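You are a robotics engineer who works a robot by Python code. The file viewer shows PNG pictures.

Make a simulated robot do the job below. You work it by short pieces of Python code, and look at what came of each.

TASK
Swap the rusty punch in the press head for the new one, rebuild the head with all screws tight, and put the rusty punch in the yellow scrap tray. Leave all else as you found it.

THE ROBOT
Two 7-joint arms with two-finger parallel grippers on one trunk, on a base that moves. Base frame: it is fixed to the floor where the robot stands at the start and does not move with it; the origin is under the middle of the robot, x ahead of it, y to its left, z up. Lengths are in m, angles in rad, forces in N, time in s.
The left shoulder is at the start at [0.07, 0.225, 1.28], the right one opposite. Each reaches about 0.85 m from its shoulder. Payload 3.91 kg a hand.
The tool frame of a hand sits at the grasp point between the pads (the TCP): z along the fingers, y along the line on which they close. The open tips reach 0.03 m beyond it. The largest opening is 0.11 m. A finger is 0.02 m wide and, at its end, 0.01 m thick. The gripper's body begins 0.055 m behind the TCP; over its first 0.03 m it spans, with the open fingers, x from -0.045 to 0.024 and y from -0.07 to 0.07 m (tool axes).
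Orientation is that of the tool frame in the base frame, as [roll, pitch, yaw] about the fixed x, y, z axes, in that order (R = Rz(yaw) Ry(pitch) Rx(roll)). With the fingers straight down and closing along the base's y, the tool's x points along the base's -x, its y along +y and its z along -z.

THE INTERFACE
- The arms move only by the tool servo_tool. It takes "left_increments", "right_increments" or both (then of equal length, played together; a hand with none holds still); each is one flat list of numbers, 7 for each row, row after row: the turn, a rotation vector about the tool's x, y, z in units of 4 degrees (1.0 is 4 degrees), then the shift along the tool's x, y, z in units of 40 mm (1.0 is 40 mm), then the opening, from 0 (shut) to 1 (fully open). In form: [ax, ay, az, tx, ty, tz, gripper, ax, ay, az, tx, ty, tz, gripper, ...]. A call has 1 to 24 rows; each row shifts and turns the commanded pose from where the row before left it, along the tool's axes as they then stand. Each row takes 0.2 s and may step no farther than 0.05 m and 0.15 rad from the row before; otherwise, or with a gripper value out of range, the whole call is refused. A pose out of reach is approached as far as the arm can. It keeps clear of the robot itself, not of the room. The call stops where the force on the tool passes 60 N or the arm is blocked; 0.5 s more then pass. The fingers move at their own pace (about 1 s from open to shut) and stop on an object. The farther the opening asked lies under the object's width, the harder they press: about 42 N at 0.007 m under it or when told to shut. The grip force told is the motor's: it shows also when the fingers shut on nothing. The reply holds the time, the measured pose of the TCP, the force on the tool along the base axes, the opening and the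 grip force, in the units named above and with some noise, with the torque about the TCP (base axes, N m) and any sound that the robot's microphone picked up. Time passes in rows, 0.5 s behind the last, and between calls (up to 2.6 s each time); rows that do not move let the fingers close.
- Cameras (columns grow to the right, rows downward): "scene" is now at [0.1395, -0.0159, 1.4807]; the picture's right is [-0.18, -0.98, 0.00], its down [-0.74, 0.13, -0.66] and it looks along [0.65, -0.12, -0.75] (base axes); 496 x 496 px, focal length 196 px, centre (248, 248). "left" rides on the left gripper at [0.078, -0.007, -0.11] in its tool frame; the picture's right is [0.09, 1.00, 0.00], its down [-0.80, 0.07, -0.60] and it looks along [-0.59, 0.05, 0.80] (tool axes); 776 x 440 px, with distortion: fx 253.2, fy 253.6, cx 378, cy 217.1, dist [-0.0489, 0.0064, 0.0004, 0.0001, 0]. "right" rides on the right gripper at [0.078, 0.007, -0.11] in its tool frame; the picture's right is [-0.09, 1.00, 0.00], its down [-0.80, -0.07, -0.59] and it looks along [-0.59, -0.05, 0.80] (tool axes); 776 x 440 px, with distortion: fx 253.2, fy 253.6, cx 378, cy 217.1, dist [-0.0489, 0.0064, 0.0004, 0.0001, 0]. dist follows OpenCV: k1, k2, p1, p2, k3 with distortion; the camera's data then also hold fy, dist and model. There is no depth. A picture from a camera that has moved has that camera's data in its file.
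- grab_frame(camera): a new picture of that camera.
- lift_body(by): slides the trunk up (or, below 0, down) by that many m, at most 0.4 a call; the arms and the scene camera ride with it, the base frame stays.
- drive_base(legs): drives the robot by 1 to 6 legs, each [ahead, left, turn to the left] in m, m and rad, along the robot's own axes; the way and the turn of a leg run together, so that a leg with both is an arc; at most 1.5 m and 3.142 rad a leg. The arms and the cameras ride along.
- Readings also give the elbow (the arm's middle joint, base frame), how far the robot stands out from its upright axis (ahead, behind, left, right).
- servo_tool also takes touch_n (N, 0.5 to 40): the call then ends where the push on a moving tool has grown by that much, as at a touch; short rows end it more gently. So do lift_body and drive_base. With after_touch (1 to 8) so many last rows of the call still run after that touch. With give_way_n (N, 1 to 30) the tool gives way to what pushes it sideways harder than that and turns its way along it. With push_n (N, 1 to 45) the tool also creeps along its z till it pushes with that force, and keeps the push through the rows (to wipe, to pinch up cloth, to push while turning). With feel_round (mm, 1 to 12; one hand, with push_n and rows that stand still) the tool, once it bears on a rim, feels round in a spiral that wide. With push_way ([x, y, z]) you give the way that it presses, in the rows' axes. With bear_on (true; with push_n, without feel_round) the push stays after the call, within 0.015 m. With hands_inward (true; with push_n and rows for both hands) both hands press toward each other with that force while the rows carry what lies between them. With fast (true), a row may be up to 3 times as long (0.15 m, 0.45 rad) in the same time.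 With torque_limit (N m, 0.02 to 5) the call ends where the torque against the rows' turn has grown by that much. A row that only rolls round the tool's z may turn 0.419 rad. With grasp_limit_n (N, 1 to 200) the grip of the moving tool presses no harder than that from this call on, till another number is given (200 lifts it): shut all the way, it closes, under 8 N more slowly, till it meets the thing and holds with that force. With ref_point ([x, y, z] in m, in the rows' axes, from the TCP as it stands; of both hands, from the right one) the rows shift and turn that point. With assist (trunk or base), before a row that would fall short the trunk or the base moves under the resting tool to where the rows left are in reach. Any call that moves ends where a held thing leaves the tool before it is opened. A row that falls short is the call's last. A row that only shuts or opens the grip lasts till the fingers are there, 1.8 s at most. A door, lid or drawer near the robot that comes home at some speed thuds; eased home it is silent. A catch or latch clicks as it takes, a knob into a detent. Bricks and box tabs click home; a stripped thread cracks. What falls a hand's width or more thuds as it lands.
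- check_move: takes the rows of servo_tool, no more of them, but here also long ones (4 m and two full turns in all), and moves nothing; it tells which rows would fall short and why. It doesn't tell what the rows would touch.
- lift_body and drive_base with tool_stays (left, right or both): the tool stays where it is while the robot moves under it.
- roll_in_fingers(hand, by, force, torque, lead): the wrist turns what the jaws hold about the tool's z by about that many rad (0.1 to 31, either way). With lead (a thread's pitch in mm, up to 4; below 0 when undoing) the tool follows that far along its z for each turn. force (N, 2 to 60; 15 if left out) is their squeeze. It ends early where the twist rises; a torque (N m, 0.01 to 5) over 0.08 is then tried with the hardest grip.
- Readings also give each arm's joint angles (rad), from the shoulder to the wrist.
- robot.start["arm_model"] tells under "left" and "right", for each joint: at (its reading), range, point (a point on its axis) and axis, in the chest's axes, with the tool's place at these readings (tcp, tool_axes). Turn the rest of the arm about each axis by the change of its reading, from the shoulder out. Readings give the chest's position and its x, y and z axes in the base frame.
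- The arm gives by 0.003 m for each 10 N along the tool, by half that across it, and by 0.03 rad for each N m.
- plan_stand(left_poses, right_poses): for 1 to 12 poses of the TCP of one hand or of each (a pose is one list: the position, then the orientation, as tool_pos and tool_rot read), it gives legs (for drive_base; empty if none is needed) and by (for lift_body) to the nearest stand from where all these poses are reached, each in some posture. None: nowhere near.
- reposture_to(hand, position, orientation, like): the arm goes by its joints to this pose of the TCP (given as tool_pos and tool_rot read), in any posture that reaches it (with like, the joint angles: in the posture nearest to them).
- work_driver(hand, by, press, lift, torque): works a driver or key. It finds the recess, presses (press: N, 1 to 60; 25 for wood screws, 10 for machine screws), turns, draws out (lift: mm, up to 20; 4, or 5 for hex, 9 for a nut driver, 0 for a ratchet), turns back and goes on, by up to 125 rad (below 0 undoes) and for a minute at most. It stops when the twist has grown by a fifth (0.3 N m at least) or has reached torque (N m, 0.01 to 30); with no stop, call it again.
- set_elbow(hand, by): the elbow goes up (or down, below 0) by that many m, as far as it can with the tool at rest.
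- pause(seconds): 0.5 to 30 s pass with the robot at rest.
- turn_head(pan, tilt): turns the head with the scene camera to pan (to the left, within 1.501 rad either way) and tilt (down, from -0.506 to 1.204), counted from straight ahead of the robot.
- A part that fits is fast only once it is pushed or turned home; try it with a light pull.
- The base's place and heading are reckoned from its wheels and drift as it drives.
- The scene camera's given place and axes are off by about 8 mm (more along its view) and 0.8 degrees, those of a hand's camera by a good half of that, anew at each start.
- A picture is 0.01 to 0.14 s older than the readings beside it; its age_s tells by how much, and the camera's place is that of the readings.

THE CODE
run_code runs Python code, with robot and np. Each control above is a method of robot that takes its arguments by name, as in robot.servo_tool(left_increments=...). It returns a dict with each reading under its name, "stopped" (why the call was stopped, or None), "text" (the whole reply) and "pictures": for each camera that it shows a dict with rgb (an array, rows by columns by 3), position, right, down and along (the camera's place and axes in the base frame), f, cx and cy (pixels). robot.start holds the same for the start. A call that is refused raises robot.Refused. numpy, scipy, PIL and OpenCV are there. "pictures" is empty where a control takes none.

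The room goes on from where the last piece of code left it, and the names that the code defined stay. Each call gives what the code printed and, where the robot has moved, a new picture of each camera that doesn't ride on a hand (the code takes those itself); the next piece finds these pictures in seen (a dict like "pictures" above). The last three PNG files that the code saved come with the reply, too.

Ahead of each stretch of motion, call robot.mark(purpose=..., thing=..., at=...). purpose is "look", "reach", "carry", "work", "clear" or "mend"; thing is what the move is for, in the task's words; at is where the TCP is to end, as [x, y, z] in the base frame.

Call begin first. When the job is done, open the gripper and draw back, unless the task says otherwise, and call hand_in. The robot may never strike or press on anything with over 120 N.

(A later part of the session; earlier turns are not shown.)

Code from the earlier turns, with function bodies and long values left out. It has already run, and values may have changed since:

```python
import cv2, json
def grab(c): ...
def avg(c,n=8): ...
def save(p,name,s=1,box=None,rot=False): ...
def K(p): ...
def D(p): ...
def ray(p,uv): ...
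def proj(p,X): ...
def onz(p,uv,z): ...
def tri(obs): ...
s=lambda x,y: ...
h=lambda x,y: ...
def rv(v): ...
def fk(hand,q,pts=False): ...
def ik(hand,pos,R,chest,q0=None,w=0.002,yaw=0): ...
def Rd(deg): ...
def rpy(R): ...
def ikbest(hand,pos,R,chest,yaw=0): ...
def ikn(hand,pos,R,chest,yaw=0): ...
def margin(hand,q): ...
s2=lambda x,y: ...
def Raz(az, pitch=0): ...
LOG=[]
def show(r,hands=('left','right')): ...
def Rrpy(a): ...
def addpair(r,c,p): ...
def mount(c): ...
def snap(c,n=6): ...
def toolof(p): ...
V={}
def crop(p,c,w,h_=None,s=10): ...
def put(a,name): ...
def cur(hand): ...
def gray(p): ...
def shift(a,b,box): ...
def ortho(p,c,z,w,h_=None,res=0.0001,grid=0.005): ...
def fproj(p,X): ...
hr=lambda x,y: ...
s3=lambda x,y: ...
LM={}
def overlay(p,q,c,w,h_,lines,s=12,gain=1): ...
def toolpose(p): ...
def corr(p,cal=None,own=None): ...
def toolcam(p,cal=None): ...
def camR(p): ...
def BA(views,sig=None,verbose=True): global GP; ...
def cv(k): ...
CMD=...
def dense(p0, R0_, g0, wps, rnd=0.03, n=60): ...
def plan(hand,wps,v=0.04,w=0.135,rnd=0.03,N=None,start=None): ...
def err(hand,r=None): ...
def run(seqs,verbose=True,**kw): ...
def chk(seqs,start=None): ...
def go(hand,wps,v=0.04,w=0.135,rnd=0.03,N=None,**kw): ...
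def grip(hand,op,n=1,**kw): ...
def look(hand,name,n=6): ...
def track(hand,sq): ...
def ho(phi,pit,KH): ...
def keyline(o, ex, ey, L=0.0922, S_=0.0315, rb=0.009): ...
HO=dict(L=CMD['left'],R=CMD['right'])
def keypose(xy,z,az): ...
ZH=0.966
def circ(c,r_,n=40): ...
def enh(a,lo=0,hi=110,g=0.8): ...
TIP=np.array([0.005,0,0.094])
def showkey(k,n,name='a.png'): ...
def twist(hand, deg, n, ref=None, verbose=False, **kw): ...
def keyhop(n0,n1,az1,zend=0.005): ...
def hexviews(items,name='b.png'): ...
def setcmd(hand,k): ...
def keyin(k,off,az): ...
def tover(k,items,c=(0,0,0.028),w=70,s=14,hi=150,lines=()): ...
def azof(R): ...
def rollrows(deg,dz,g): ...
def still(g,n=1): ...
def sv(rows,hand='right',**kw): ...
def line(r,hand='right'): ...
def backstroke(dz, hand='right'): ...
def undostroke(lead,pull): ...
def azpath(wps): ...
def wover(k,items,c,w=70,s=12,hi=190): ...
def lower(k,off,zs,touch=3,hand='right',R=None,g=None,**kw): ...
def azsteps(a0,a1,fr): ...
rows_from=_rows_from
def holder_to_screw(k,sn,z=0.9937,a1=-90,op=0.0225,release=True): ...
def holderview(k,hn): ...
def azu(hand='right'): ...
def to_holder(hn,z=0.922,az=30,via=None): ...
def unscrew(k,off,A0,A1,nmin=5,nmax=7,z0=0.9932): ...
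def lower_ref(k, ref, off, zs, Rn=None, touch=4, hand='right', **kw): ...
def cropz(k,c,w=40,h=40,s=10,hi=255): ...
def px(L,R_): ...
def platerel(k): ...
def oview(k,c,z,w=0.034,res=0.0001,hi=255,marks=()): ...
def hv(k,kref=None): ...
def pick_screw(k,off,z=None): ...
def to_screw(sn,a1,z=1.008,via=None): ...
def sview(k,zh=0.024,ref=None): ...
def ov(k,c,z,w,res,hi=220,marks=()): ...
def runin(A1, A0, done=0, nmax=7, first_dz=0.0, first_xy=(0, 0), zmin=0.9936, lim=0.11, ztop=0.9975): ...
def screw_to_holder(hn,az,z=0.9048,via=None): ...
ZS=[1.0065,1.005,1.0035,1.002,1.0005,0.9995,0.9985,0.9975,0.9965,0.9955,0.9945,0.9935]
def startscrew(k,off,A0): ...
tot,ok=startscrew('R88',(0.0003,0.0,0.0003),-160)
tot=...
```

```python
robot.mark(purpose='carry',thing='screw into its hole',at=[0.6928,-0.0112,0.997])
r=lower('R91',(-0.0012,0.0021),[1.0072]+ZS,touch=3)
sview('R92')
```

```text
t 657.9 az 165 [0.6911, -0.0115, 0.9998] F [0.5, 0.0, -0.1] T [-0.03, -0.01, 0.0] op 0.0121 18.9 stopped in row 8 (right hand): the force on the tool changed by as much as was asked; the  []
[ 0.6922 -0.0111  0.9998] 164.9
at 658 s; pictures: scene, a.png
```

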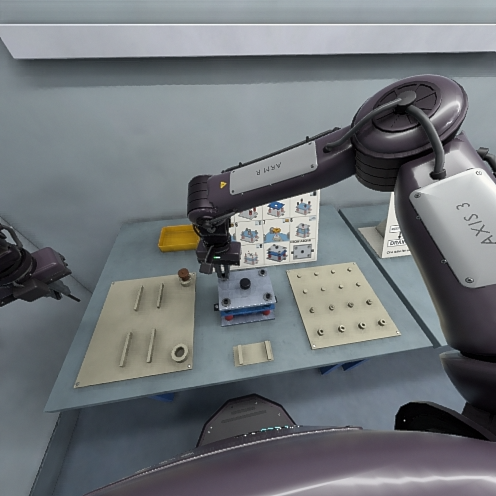

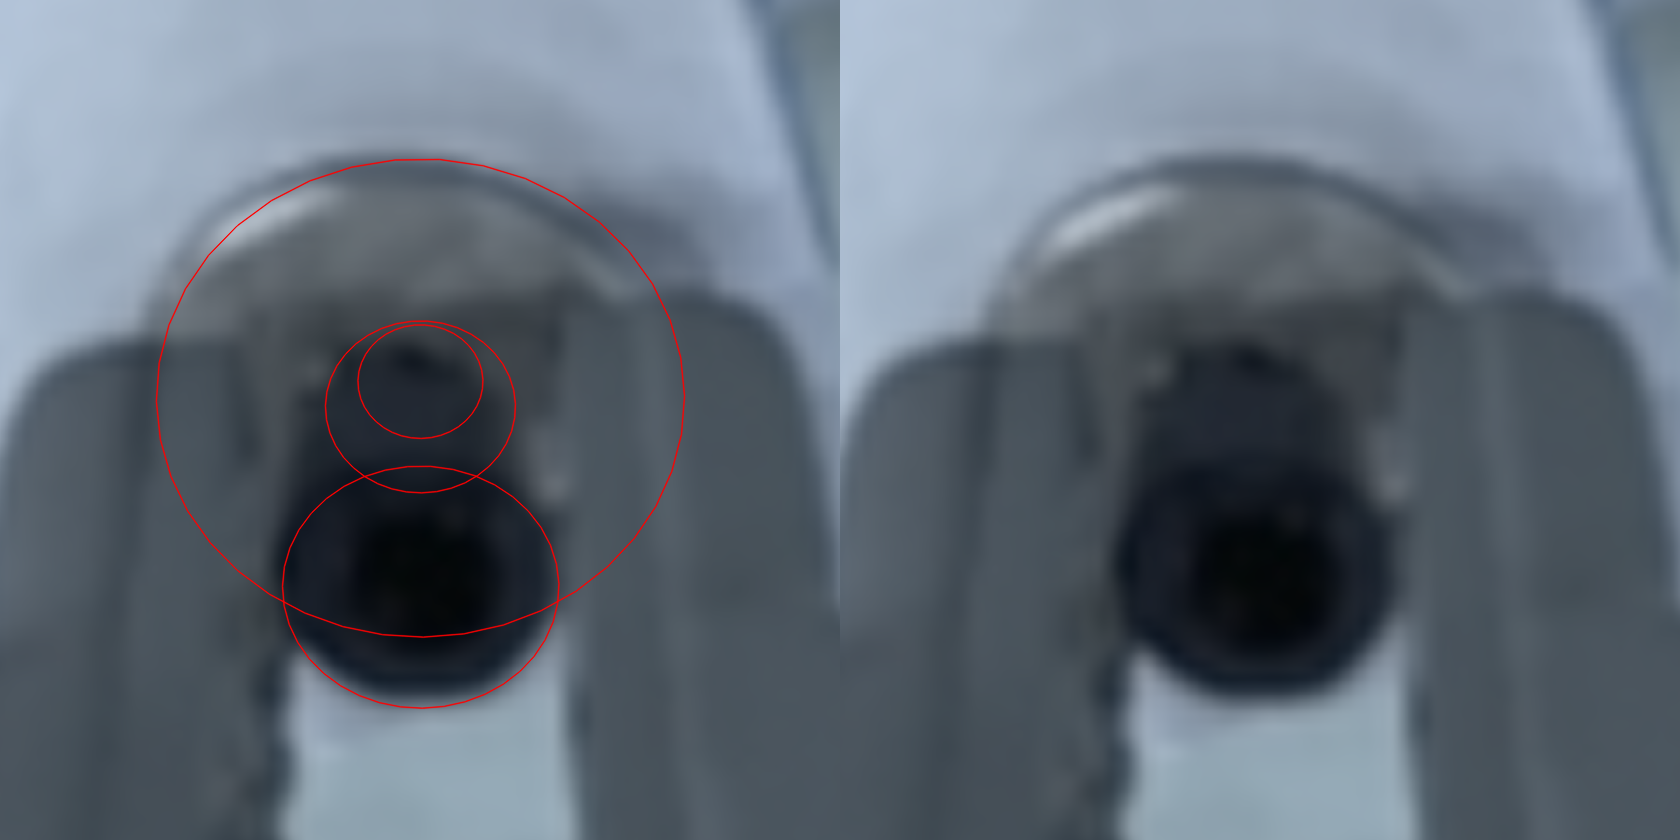

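```python
tot,ok=startscrew('R92',(-0.0001,-0.0005,0.0008),-175)
print(tot,ok)
sview('R93')
```

```text
t 662.2 az -175 [0.6923, -0.01, 0.9975] F [-0.3, -2.7, -2.3] T [-0.07, 0.01, 0.01] op 0.012 17.6  []
339.89690642596383 True
[ 0.693  -0.0116  0.9976] -175.1
at 662 s; pictures: scene, a.png
```

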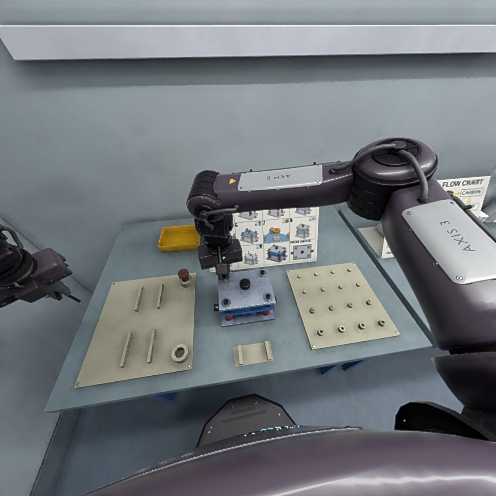

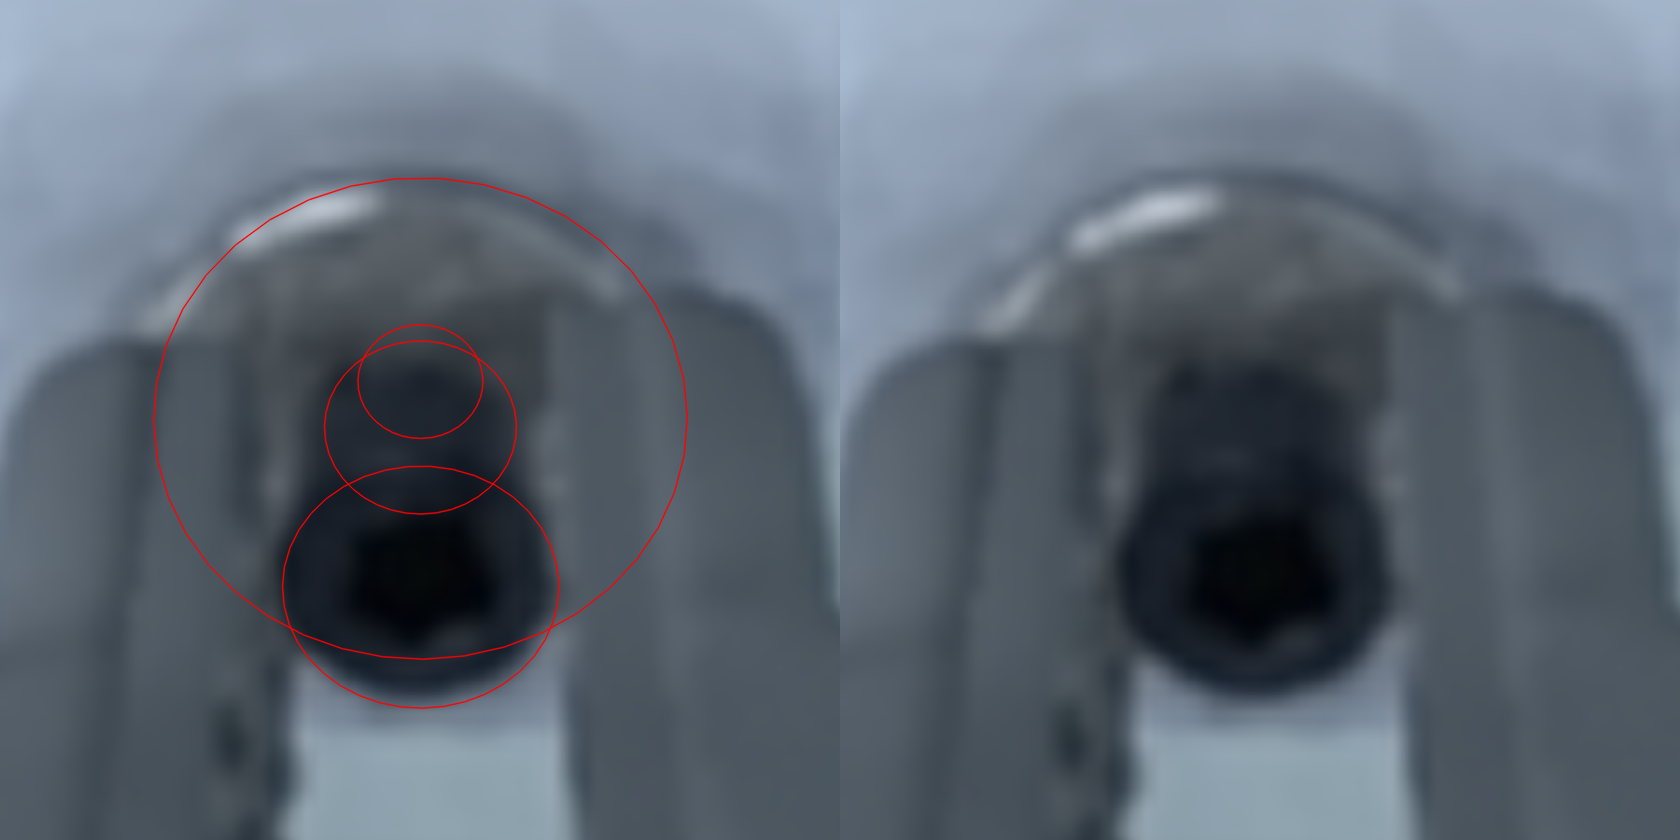

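```python
tot=runin(168,-175,done=tot,nmax=6,first_dz=-0.0015,first_xy=(0,-0.0005),lim=0.12,zmin=0.9938)
sview('R94')
```

```text
tot 683 zb 0.9975 t 671.9 az -175 [0.693, -0.0117, 0.9973] F [-1.1, -0.7, 2.3] T [-0.01, 0.01, -0.01] op 0.0118 17.2  []
tot 1027 zb 0.9959 t 681.0 az -175 [0.6928, -0.0125, 0.9942] F [-1.3, -1.8, -0.1] T [-0.01, 0.02, 0.0] op 0.0121 18.0  []
tot 1370 zb 0.9927 t 690.3 az -175 [0.6921, -0.0115, 0.9927] F [-0.9, -1.1, -0.9] T [-0.09, -0.02, 0.03] op 0.0123 18.1  []
tot 1713 zb 0.9942 t 699.3 az -175 [0.6922, -0.0118, 0.9935] F [-0.6, -4.3, 2.4] T [-0.06, 0.04, 0.01] op 0.0119 17.5  []
tot 1837 zb 0.9945 t 708.0 az 44 [0.6929, -0.0099, 0.9949] F [0.1, 0.6, -0.1] T [-0.06, -0.03, 0.02] op 0.0109 17.6 stopped in row 8 (right hand): the torque grew by the amount asked; the commanded pose is  []
[ 0.6932 -0.0102  0.9948] 44.5
at 708 s; pictures: scene, a.png
```

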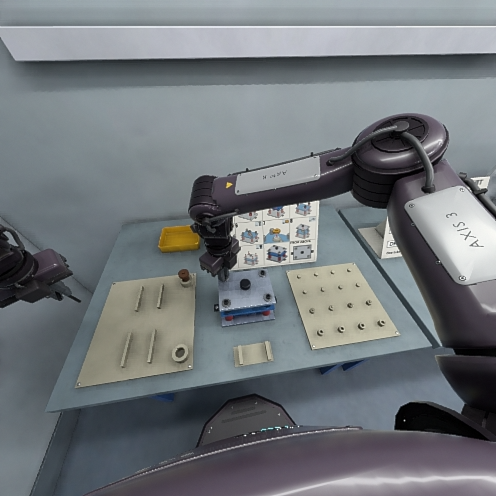

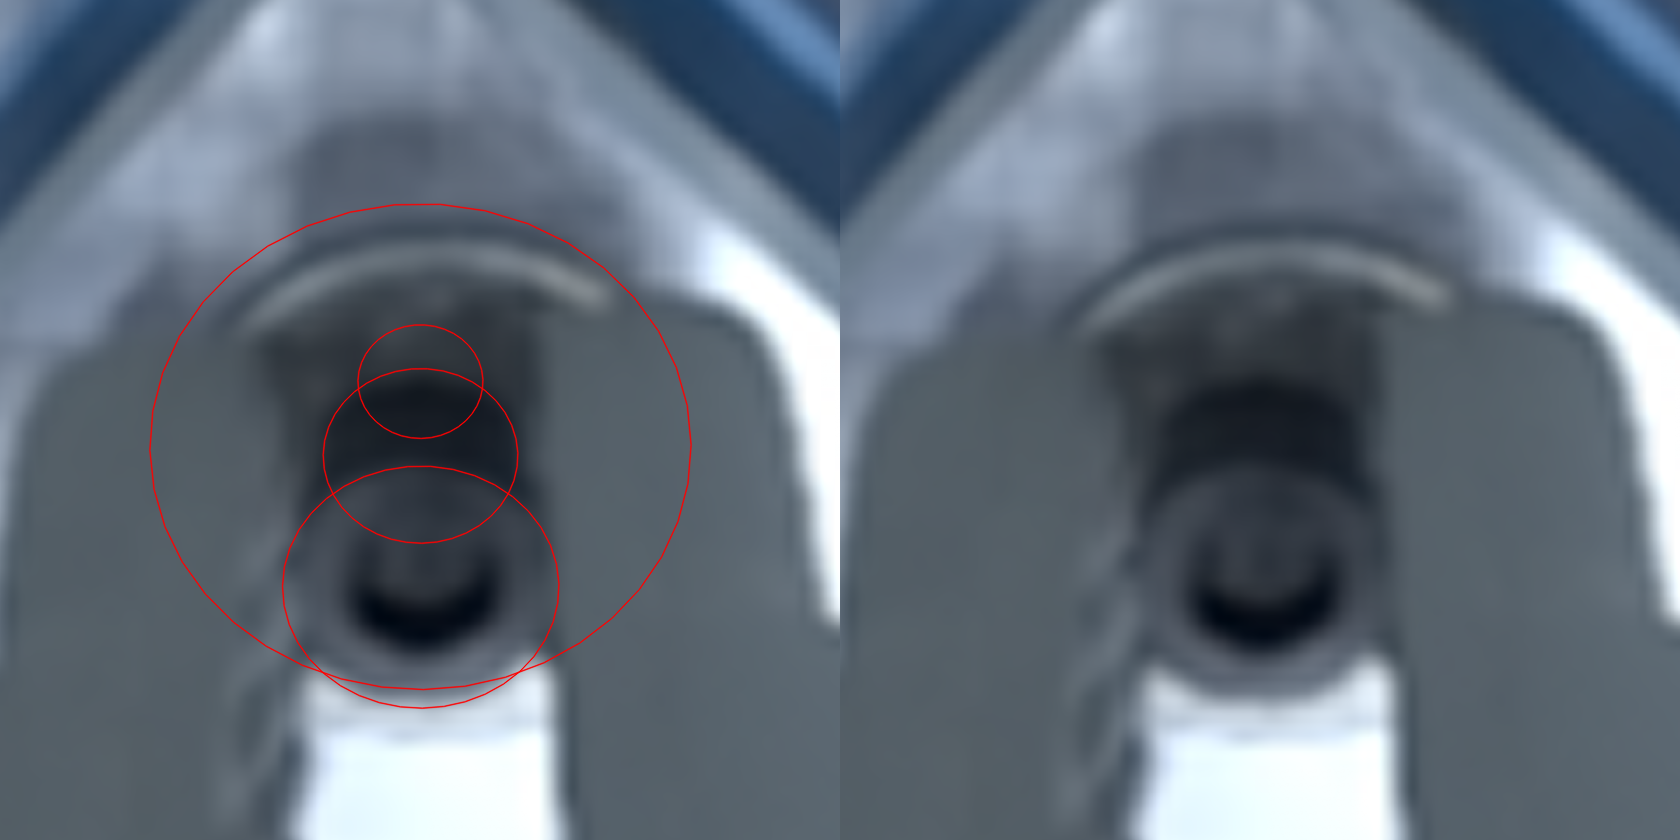

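```python
setcmd('right','R94');p,R=CMD['right']
robot.mark(purpose='clear',thing='screw',at=[0.58,-0.36,1.04])
r=grip('right',0.024,verbose=False)
r=go('right',[(p+[0,0,0.04],Raz(40),0.03),([0.635,-0.10,1.045],Raz(10),0.06)],rnd=0.02)
look('right','R95',16);look('left','L95',8)
save(V['R95'],'a.png',2,box=(150,0,620,280))
hexviews([('R95',n) for n in ['sFL','sFR','sNL','sNR']])
for k in ['L9','L10','L11','L12','L13','L14','L15','L16','L17','L18','L95']:
    t,R=V[k]['tool'];print(k,np.round(t,4),np.round(t+R@TIP,4),round(azof(R),1))
```

```text
7 rows: every row is in reach
t 711.0 stopped: None | right joints allow a turn about the tool's z of: [3.316, -2.793]
  right p [0.6352, -0.1016, 1.0434] rpy [-3.139, -0.007, 0.176] F [0.4, 0.1, 0.1] T [0.0, -0.02, 0.02] op 0.0627 g 0.0 q [ 2.02  0.49 -2.    1.94 -1.23  0.29 -0.33]
   err mm/mrad [ 0.2 -1.6 -1.6] [ 3.8 -6.4  1.5]
L9 [ 0.6049 -0.0074  1.0712] [ 0.6098 -0.0075  0.9772] 0.0
L10 [ 0.6049 -0.0084  1.0577] [ 0.6087 -0.0079  0.9637] 113.0
L11 [ 0.6888 -0.0104  1.0651] [ 0.6937 -0.0127  0.9711] -20.3
L12 [ 0.6877 -0.0114  1.0574] [ 0.6926 -0.0115  0.9634] -0.1
L13 [ 0.6899 -0.0153  1.0573] [ 0.6924 -0.0112  0.9633] 59.8
L14 [ 0.6831 -0.1335  1.0637] [ 0.6886 -0.1331  0.9697] 0.2
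L15 [ 0.6868 -0.1351  1.0604] [ 0.688  -0.1305  0.9664] 90.0
L16 [ 0.5989 -0.1283  1.0657] [ 0.6032 -0.1274  0.9717] 0.3
L17 [ 0.6053 -0.1324  1.0578] [ 0.6044 -0.1273  0.9638] 94.7
L18 [0.6379 0.3489 1.0993] [0.6635 0.3639 1.01  ] 30.3
L95 [0.6373 0.3492 1.0983] [0.6629 0.364  1.0089] 30.3
at 711 s; pictures: scene, a.png, b.png
```

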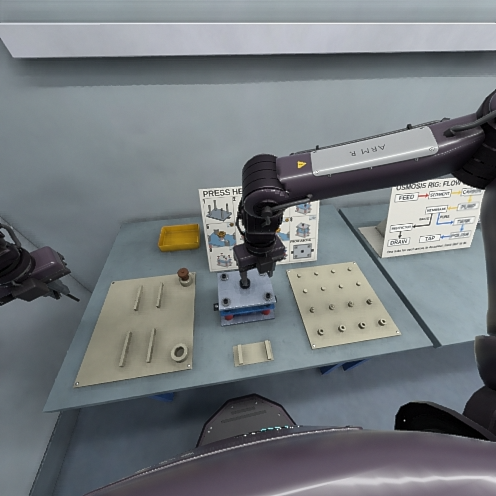

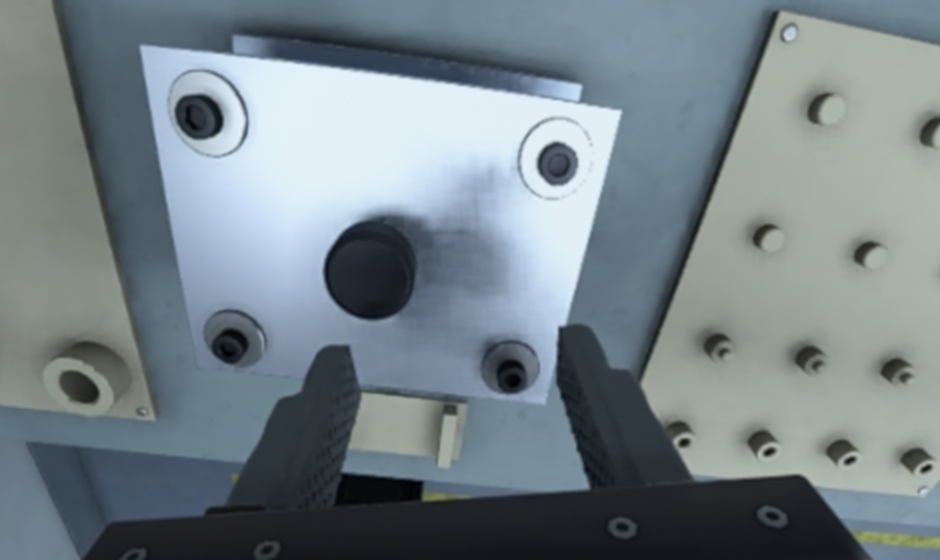

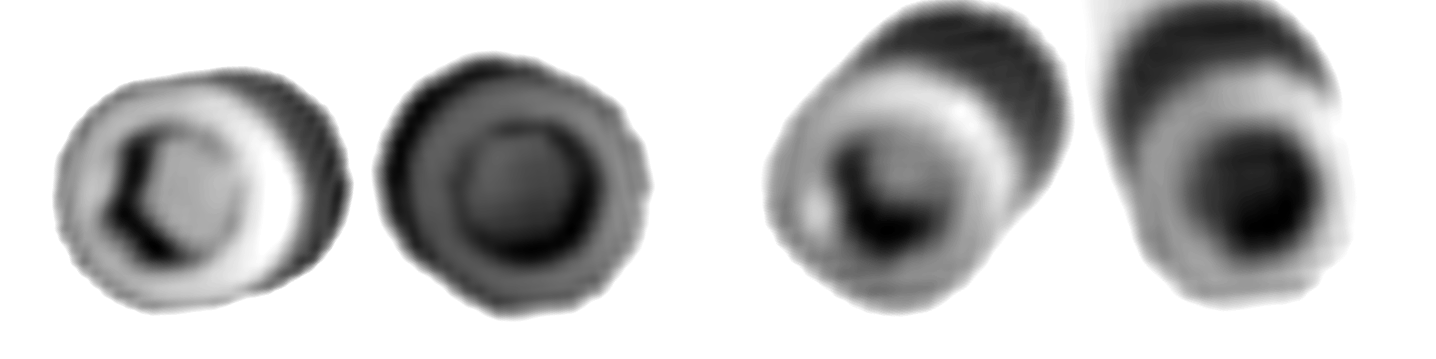

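```python
from scipy.ndimage import map_coordinates,gaussian_filter
def hexfit(k,n,z=0.9665,show=True):
    res=0.00005;im=ortho(corr(V[k]),LM[n],z,0.018,res=res,grid=0).astype(float)
    p=dict(V[k]);p['rgb']=np.clip(V[k]['rgb']*3,0,255);im=ortho(corr(p),LM[n],z,0.018,res=res,grid=0).astype(float).mean(2)
    L=gaussian_filter(np.log(im+25),2);gy,gx=np.gradient(L);best=[]
    s=np.linspace(-0.8,0.8,7)*np.tan(np.pi/6)
    C=np.stack(np.meshgrid(np.arange(135,226,3),np.arange(135,226,3)),-1).reshape(-1,2)
    for ph in range(0,60,3):
        b=(-9,)
        for ap in (58,62,66,70):
            th=np.radians(ph+30+60*np.arange(6));nx,ny=-np.sin(th),-np.cos(th)
            X=(ap*(nx[:,None]-ny[:,None]*s)).ravel();Y=(ap*(ny[:,None]+nx[:,None]*s)).ravel();NX=np.repeat(nx,7);NY=np.repeat(ny,7)
            xx=C[:,:1]+X;yy=C[:,1:]+Y
            g=map_coordinates(gx,[yy,xx],order=1)*NX+map_coordinates(gy,[yy,xx],order=1)*NY
            sc=g.mean(1);i=sc.argmax()
            if sc[i]>b[0]: b=(sc[i],ph,ap,C[i])
        best.append(b)
    sc=np.array([b[0] for b in best]);zc=(sc*np.exp(1j*np.radians(6*np.arange(0,60,3)))).sum()
    b=max(best,key=lambda b:b[0]);ph=np.degrees(np.angle(zc))/6%60
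    print(k,n,'phi %.0f'%ph,'best',b[1],'ap',b[2]*res*1e3,'contrast %.3f'%((sc.max()-sc.min())/sc.max()))
    c=im[100:260,100:260];o=np.repeat(np.clip((im-c.min())/(c.max()-c.min()),0,1)[...,None]*255,3,2).astype(np.uint8).copy()
    th=np.radians(ph+60*np.arange(6));pts=np.stack([b[3][0]-b[2]/0.866*np.sin(th),b[3][1]-b[2]/0.866*np.cos(th)],1)
    for q in pts: cv2.circle(o,tuple(int(a) for a in q),2,(255,0,0),-1)
    return o
a=np.hstack([hexfit('R95',n) for n in ['sFL','sFR','sNL','sNR']])
b=np.hstack([hexfit(k,n) for k,n in [('R94','sFL'),('R85','sFR'),('R89','sNL'),('R79','sNR')]])
c=np.hstack([hexfit(k,n) for k,n in [('R89','sFL'),('R94','sFR'),('R94','sNL'),('R85','sNR')]])
put(np.vstack([a,b,c]),'b.png')
setcmd('left','L95')
for n in ['sNL','sFR','sFL','sNR']:
    for a0 in (130,100):
        seq=[(*keypose(LM[n],0.99,a0),0)]+[(*keypose(LM[n],0.9635,az),0) for az in range(a0,-31,-10)]
        print(n,a0,robot.check_move(left_increments=rows_from(*CMD['left'],seq))['text'][:330])
```

```text
R95 sFL phi 44 best 45 ap 3.3 contrast 0.124
R95 sFR phi 40 best 39 ap 3.5 contrast 0.068
R95 sNL phi 54 best 54 ap 2.9000000000000004 contrast 0.025
R95 sNR phi 37 best 36 ap 2.9000000000000004 contrast 0.031
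R94 sFL phi 36 best 36 ap 2.9000000000000004 contrast 0.094
R85 sFR phi 28 best 30 ap 3.1000000000000005 contrast 0.048
R89 sNL phi 25 best 33 ap 3.1000000000000005 contrast 0.034
R79 sNR phi 44 best 45 ap 3.3 contrast 0.162
R89 sFL phi 25 best 24 ap 3.5 contrast 0.130
R94 sFR phi 5 best 54 ap 2.9000000000000004 contrast 0.146
R94 sNL phi 46 best 45 ap 2.9000000000000004 contrast 0.109
R85 sNR phi 3 best 3 ap 3.3 contrast 0.307
sNL 130 every row is in reach
sNL 100 every row is in reach
sFR 130 left hand would fall short: row 1, 2, 3, 4, 5, 6, 7, 8, 9, 10, 11, 12, 13, 14, 15, 16, 17, 18 (row 1: the arm would meet the other arm; short by 0.14 m and 0.506 rad; no clear posture reaches the last pose from here; it does with the base -0.071 m ahead and -0.071 to the left; with assist the robot looks for a place from which t
sFR 100 left hand would fall short: row 1, 2, 3, 4, 5, 6, 7, 8, 9, 10, 11, 12, 13, 14, 15 (row 1: the arm would meet the other arm; short by 0.137 m and 0.349 rad; no clear posture reaches the last pose from here; it does with the base -0.071 m ahead and -0.071 to the left; with assist the robot looks for a place from which the rows are
sFL 130 left hand would fall short: row 1 (row 1: the arm would meet the other arm; short by 0.004 m and 0.017 rad; another posture of the arm reaches the last pose; with assist the robot looks for a place from which the rows are in reach)
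sFL 100 left hand would fall short: row 1 (row 1: the arm would meet the other arm; short by 0.005 m and 0.017 rad; another posture of the arm reaches the last pose; with assist the robot looks for a place from which the rows are in reach)
sNR 130 left hand would fall short: row 1, 2, 3, 4, 5, 6, 7, 8, 9, 10, 11, 12, 13, 14, 15, 16, 17, 18 (row 1: the arm would meet the other arm; short by 0.122 m and 0.454 rad; the last pose is in reach with the trunk moved by -0.35 m; with assist the robot looks for a place from which the rows are in reach)
sNR 100 left hand would fall short: row 1, 2, 3, 4, 5, 6, 7, 8, 9, 10, 11, 12, 13, 14, 15 (row 1: the arm would meet the other arm; short by 0.122 m and 0.314 rad; the last pose is in reach with the trunk moved by -0.35 m; with assist the robot looks for a place from which the rows are in reach)
at 711 s; pictures: scene, b.png
```

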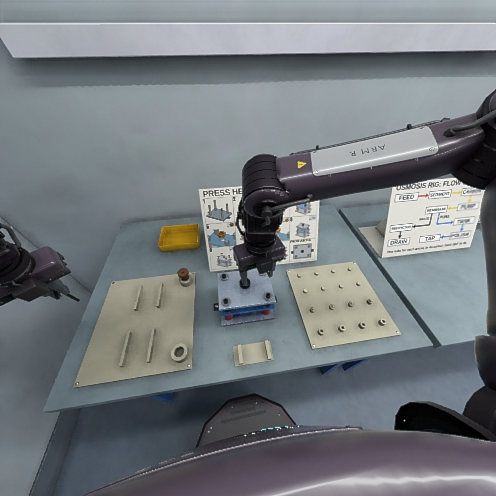

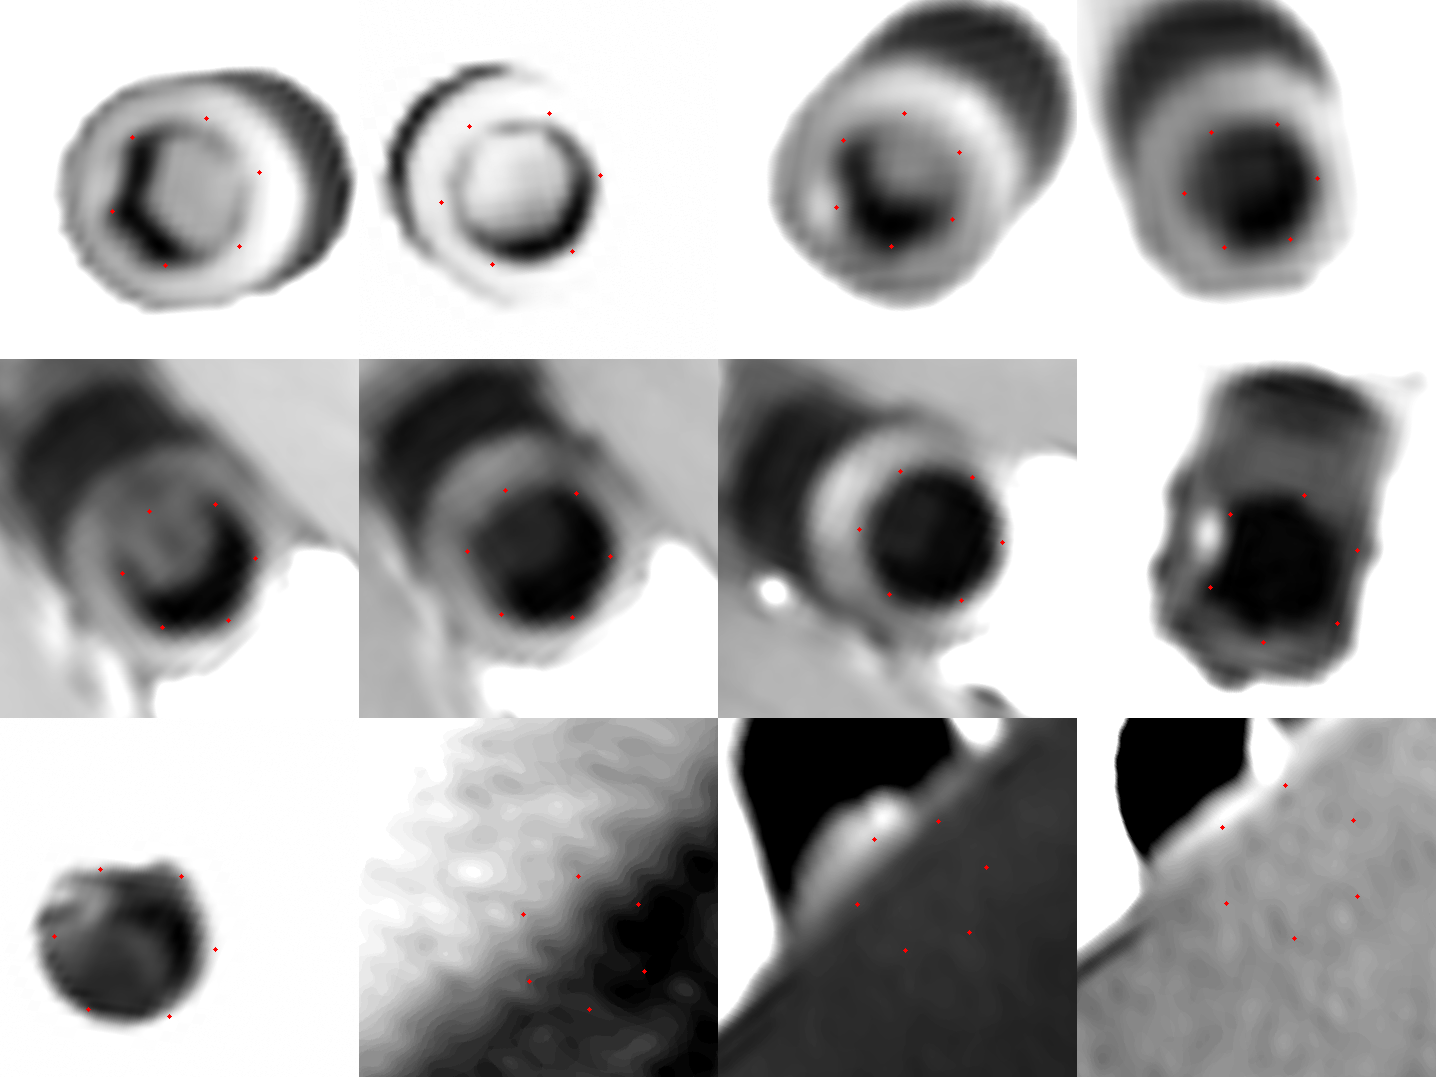

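```python
print(HO)
setcmd('left','L95');setcmd('right','R95')
AZ=104
pl,Rl=keypose(LM['sFL'],ZH+0.005,AZ)
wl=[([0.665,0.17,1.115],Raz(68,6)),keypose(LM['sFL'],ZH+0.035,AZ-4),(pl,Rl)]
sl_=plan('left',wl,rnd=[0.05,0.02]);N=len(sl_)
sr=plan('right',[([0.57,-0.37,1.05],Raz(5),0.03)],N=9);sr=sr+[sr[-1]]*(N-len(sr))
seqs={'left':sl_,'right':sr}
if chk(seqs):
    robot.mark(purpose='carry',thing='hex key to the screw',at=pl.tolist())
    r=run(seqs)
    look('left','L96',12);showkey('L96','sFL');put(hexfit('L96','sFL'),'b.png')
```

```text
{'L': (array([0.5679, 0.0276, 1.0929]), array([[ 0.9828, -0.1792, -0.0436],
       [-0.1769, -0.8489, -0.4981],
       [ 0.0523,  0.4973, -0.866 ]])), 'R': (array([ 0.5683, -0.019 ,  1.051 ]), array([[ 0.0436,  0.9962,  0.0755],
       [ 0.4981, -0.0872,  0.8627],
       [ 0.866 , -0.    , -0.5   ]]))}
13 rows: every row is in reach
t 715.0 stopped: None | left joints allow a turn about the tool's z of: [5.061, -1.396] / right joints allow a turn about the tool's z of: [3.84, -1.92]
  left p [0.6937, -0.0172, 1.0661] rpy [-3.137, 0.001, 1.819] F [-0.2, 1.1, -0.5] T [0.06, 0.03, -0.01] op 0.0051 g 42.3 q [ 2.03  0.1  -2.03  1.5  -1.2   0.49  1.64]
  right p [0.5709, -0.3688, 1.0517] rpy [3.141, 0.003, 0.094] F [0.5, 1.0, -0.8] T [-0.01, 0.01, 0.01] op 0.0298 g 0.0 q [ 2.59  1.33 -2.56  2.13 -1.47  0.18 -0.96]
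   err mm/mrad [-0.3 -1.1  1.1] [-2.1  4.2  3.9]
   err mm/mrad [0.9 1.2 1.7] [-0.9  2.9  6.7]
tip [ 0.692  -0.012   0.9715] screw [ 0.6928 -0.0112  0.9665]
L96 sFL phi 43 best 45 ap 3.1000000000000005 contrast 0.052
at 715 s; pictures: scene, a.png, b.png
```

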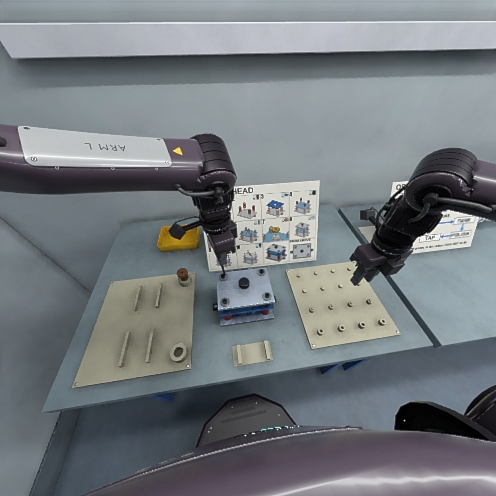

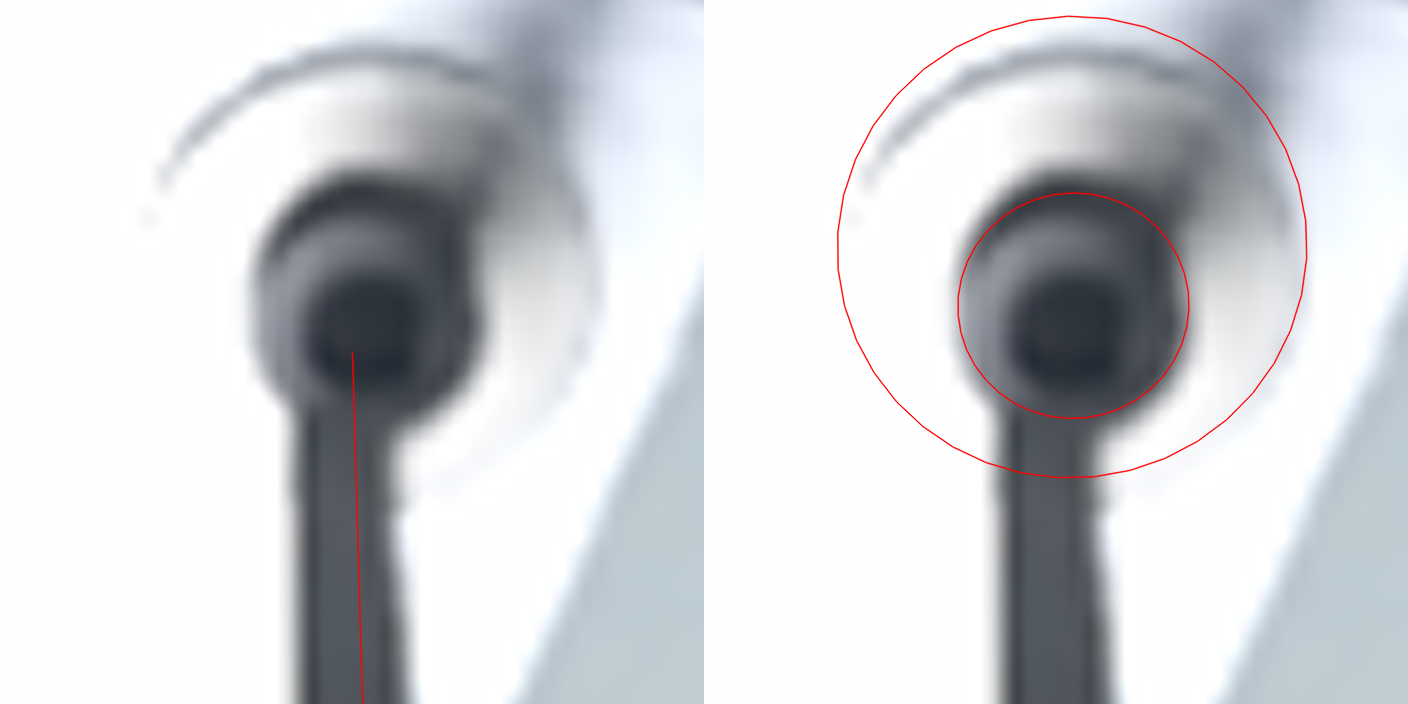

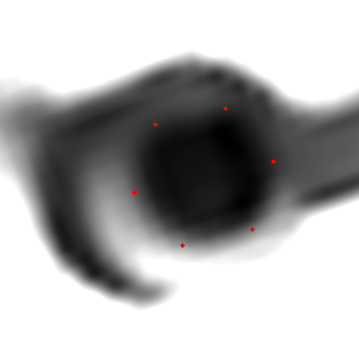

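```python
r=keyin('L96',(-0.0003,0.0012),103)
look('left','L97',12);showkey('L97','sFL')
```

```text
in [ 0.6939 -0.0106  0.9708] [0.7, 0.8, -0.6] stopped in row 4 (left hand): 
tip [ 0.6937 -0.0102  0.9705] screw [ 0.6928 -0.0112  0.9665]
at 716 s; pictures: scene, a.png
```

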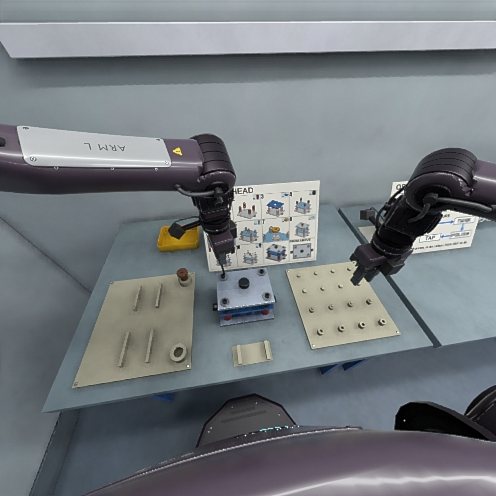

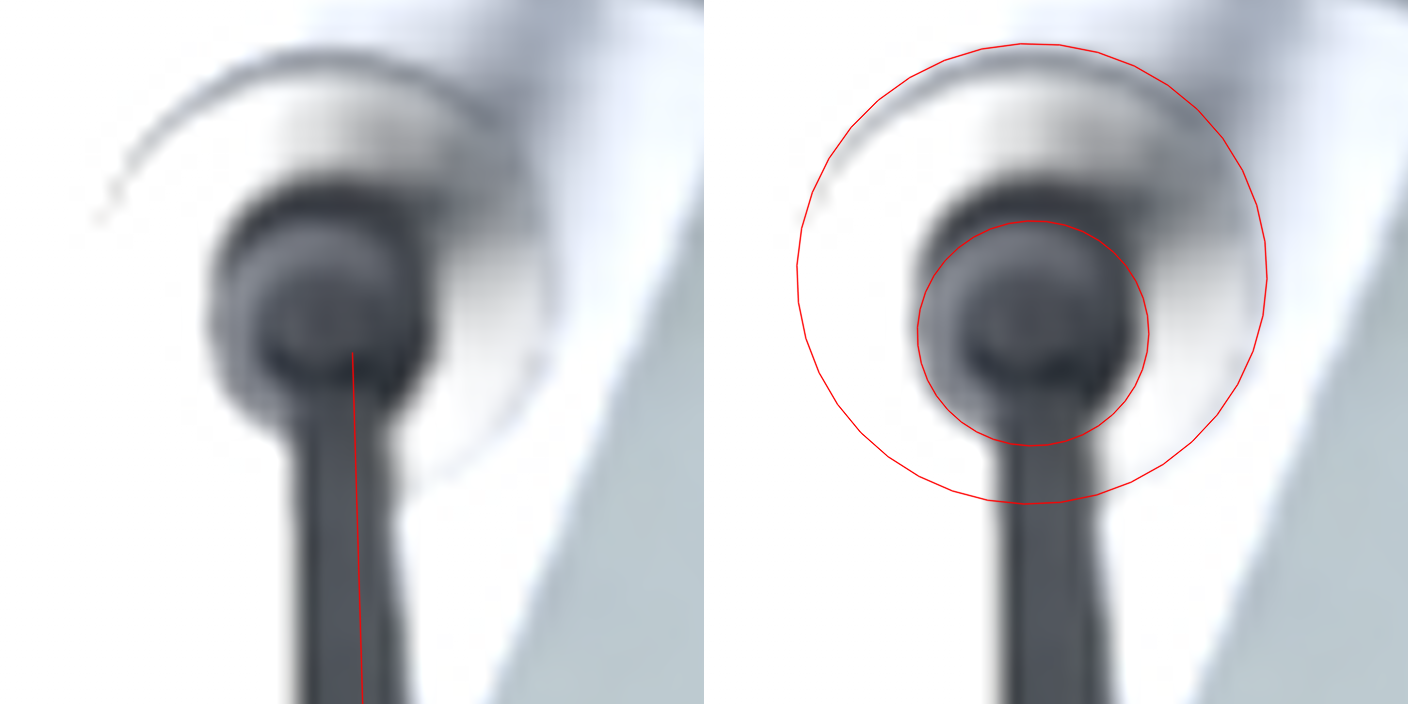

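```python
r=keyin('L97',(0.0001,-0.0009),103)
look('left','L98',12);showkey('L98','sFL')
```

```text
in [ 0.6937 -0.0106  0.9708] [1.6, -0.2, 0.3] stopped in row 4 (left hand): 
tip [ 0.6935 -0.0103  0.9705] screw [ 0.6928 -0.0112  0.9665]
at 718 s; pictures: scene, a.png
```

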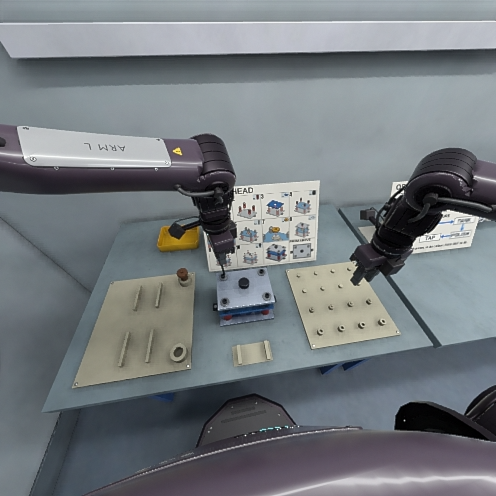

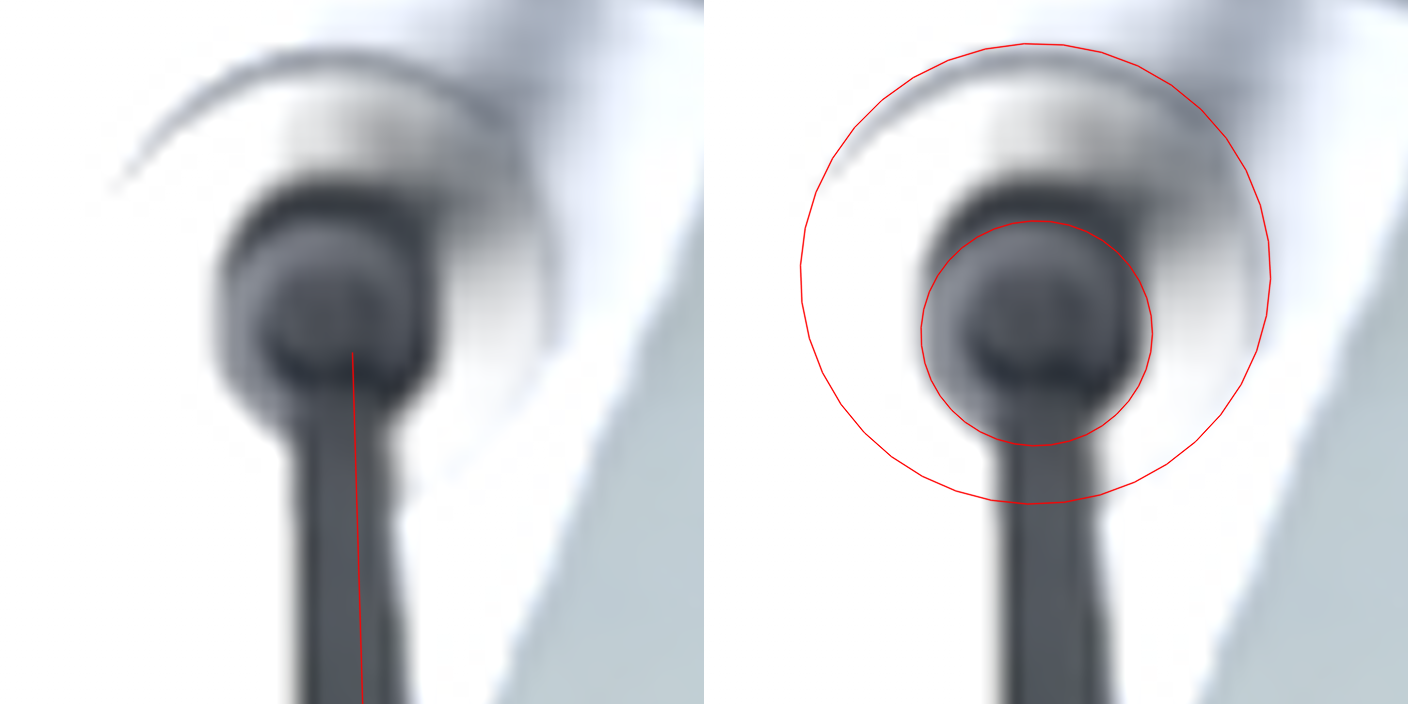

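```python
for r in LOG:
    if 'left_tool_pos' in r and r['time_s']<140:
        p=np.array(r['left_tool_pos']);R=Rrpy(r['left_tool_rot']);tip=p+R@TIP
        if tip[2]<0.985 and tip[1]<0.02 and tip[0]>0.58: print(r['time_s'],np.round(tip,4),'az %.0f'%azof(R),r['left_force'],r['left_wrist_torque'],(r['stopped'] or '')[:60])
ims=[]
for k in ['L11','L14','L16','L12','L15','L98']:
    tq=toolcam(V[k]);c=fproj(tq,TIP);p=dict(V[k]);p['rgb']=enh(p['rgb'],0,140,0.7)
    ims.append(overlay(p,tq,c,36,36,[[TIP,TIP-[0,0,0.06]]],s=14))
put(np.vstack([np.hstack(ims[:3]),np.hstack(ims[3:])]),'a.png')
```

```text
28.6 [ 0.6094 -0.0078  0.9775] az 0 [0.6, -0.3, -0.3] [-0.01, -0.01, 0.03] 
29.3 [ 0.6076 -0.0064  0.969 ] az 0 [-0.1, -0.1, -0.7] [-0.01, -0.02, -0.01] 
48.0 [ 0.6093 -0.0081  0.964 ] az 113 [-1.2, 0.7, 1.2] [-0.01, 0.08, -0.02] 
52.5 [ 0.6932 -0.0119  0.9717] az -20 [0.2, -0.3, -0.3] [0.03, -0.01, -0.04] 
55.2 [ 0.6923 -0.0114  0.9638] az -0 [-0.8, 0.2, 0.5] [0.02, 0.01, -0.01] stopped in row 11 (left hand): the force on the tool changed
57.6 [ 0.6924 -0.0121  0.9634] az 30 [-0.9, -0.3, 4.2] [0.03, 0.04, -0.08] 
58.7 [ 0.6924 -0.0106  0.9636] az 39 [-1.7, 0.0, 5.8] [0.05, 0.05, -0.09] 
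59.8 [ 0.6925 -0.0106  0.9636] az 50 [0.9, -0.6, 5.4] [0.06, -0.03, -0.07] 
60.8 [ 0.6928 -0.012   0.9632] az 60 [-0.1, 0.3, 6.0] [0.05, 0.05, -0.02] 
62.5 [ 0.6934 -0.0112  0.9627] az 90 [-2.8, -1.0, 5.3] [0.05, 0.19, -0.05] 
65.8 [ 0.6875 -0.1333  0.9691] az 0 [0.5, 0.0, -0.3] [0.01, -0.03, -0.01] 
67.2 [ 0.6868 -0.1314  0.9669] az 0 [-0.5, -0.9, -0.2] [-0.07, 0.03, 0.02] stopped in row 5 (left hand): the force on the tool changed 
68.1 [ 0.6867 -0.1316  0.9667] az 6 [-0.5, -1.4, 5.4] [-0.13, 0.04, -0.12] 
69.0 [ 0.6879 -0.1315  0.9675] az 12 [-0.8, -2.5, 4.2] [-0.2, -0.01, -0.12] 
69.9 [ 0.6862 -0.1304  0.9662] az 18 [-0.3, -1.3, 6.1] [-0.13, 0.02, -0.13] 
70.7 [ 0.6878 -0.1314  0.9676] az 24 [0.6, -2.1, 5.6] [-0.15, 0.03, -0.09] 
71.6 [ 0.6879 -0.1317  0.9676] az 30 [-1.5, -1.7, 5.5] [-0.19, 0.09, -0.08] 
72.6 [ 0.6878 -0.1312  0.967 ] az 45 [-1.0, -2.3, 6.2] [-0.18, 0.11, -0.1] 
74.6 [ 0.688  -0.1311  0.9665] az 90 [-0.4, -3.8, 3.9] [-0.26, 0.0, -0.01] 
77.8 [ 0.6028 -0.1271  0.9715] az 0 [-0.1, -0.6, 0.0] [-0.03, 0.03, 0.0] 
80.3 [ 0.6038 -0.1278  0.9637] az -0 [-0.9, -0.8, -0.2] [-0.02, 0.11, -0.01] stopped in row 10 (left hand): the force on the tool changed
81.3 [ 0.6031 -0.1279  0.9634] az 12 [-3.2, 0.8, 5.5] [0.02, 0.07, -0.14] 
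84.1 [ 0.6045 -0.127   0.9628] az 95 [-2.2, -0.7, 6.7] [0.06, 0.17, -0.04]
at 718 s; pictures: a.png
```

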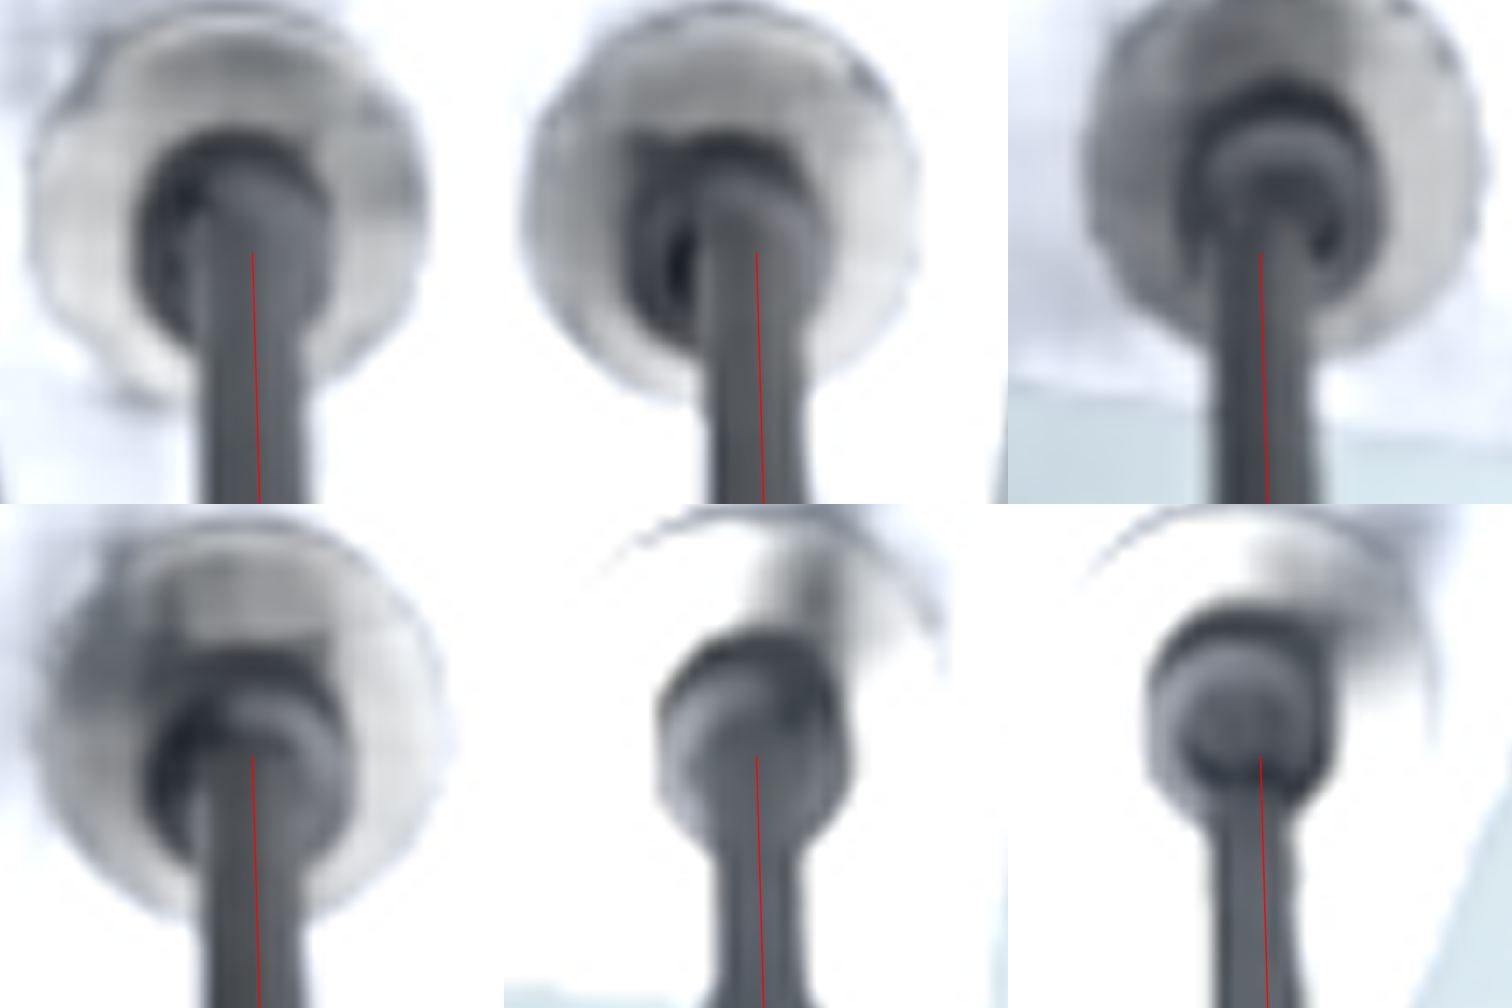

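```python
ims=[]
for k in ['L8','L9','L17','L18','L60','L95','L96','L98']:
    tq=toolcam(V[k]);c=fproj(tq,TIP)+[0,40];p=dict(V[k]);p['rgb']=enh(p['rgb'],0,140,0.7)
    ims.append(overlay(p,tq,c,30,130,[[TIP,TIP-[0,0,0.06]]],s=7))
put(np.hstack(ims),'a.png')
```

```text
at 718 s; pictures: a.png
```

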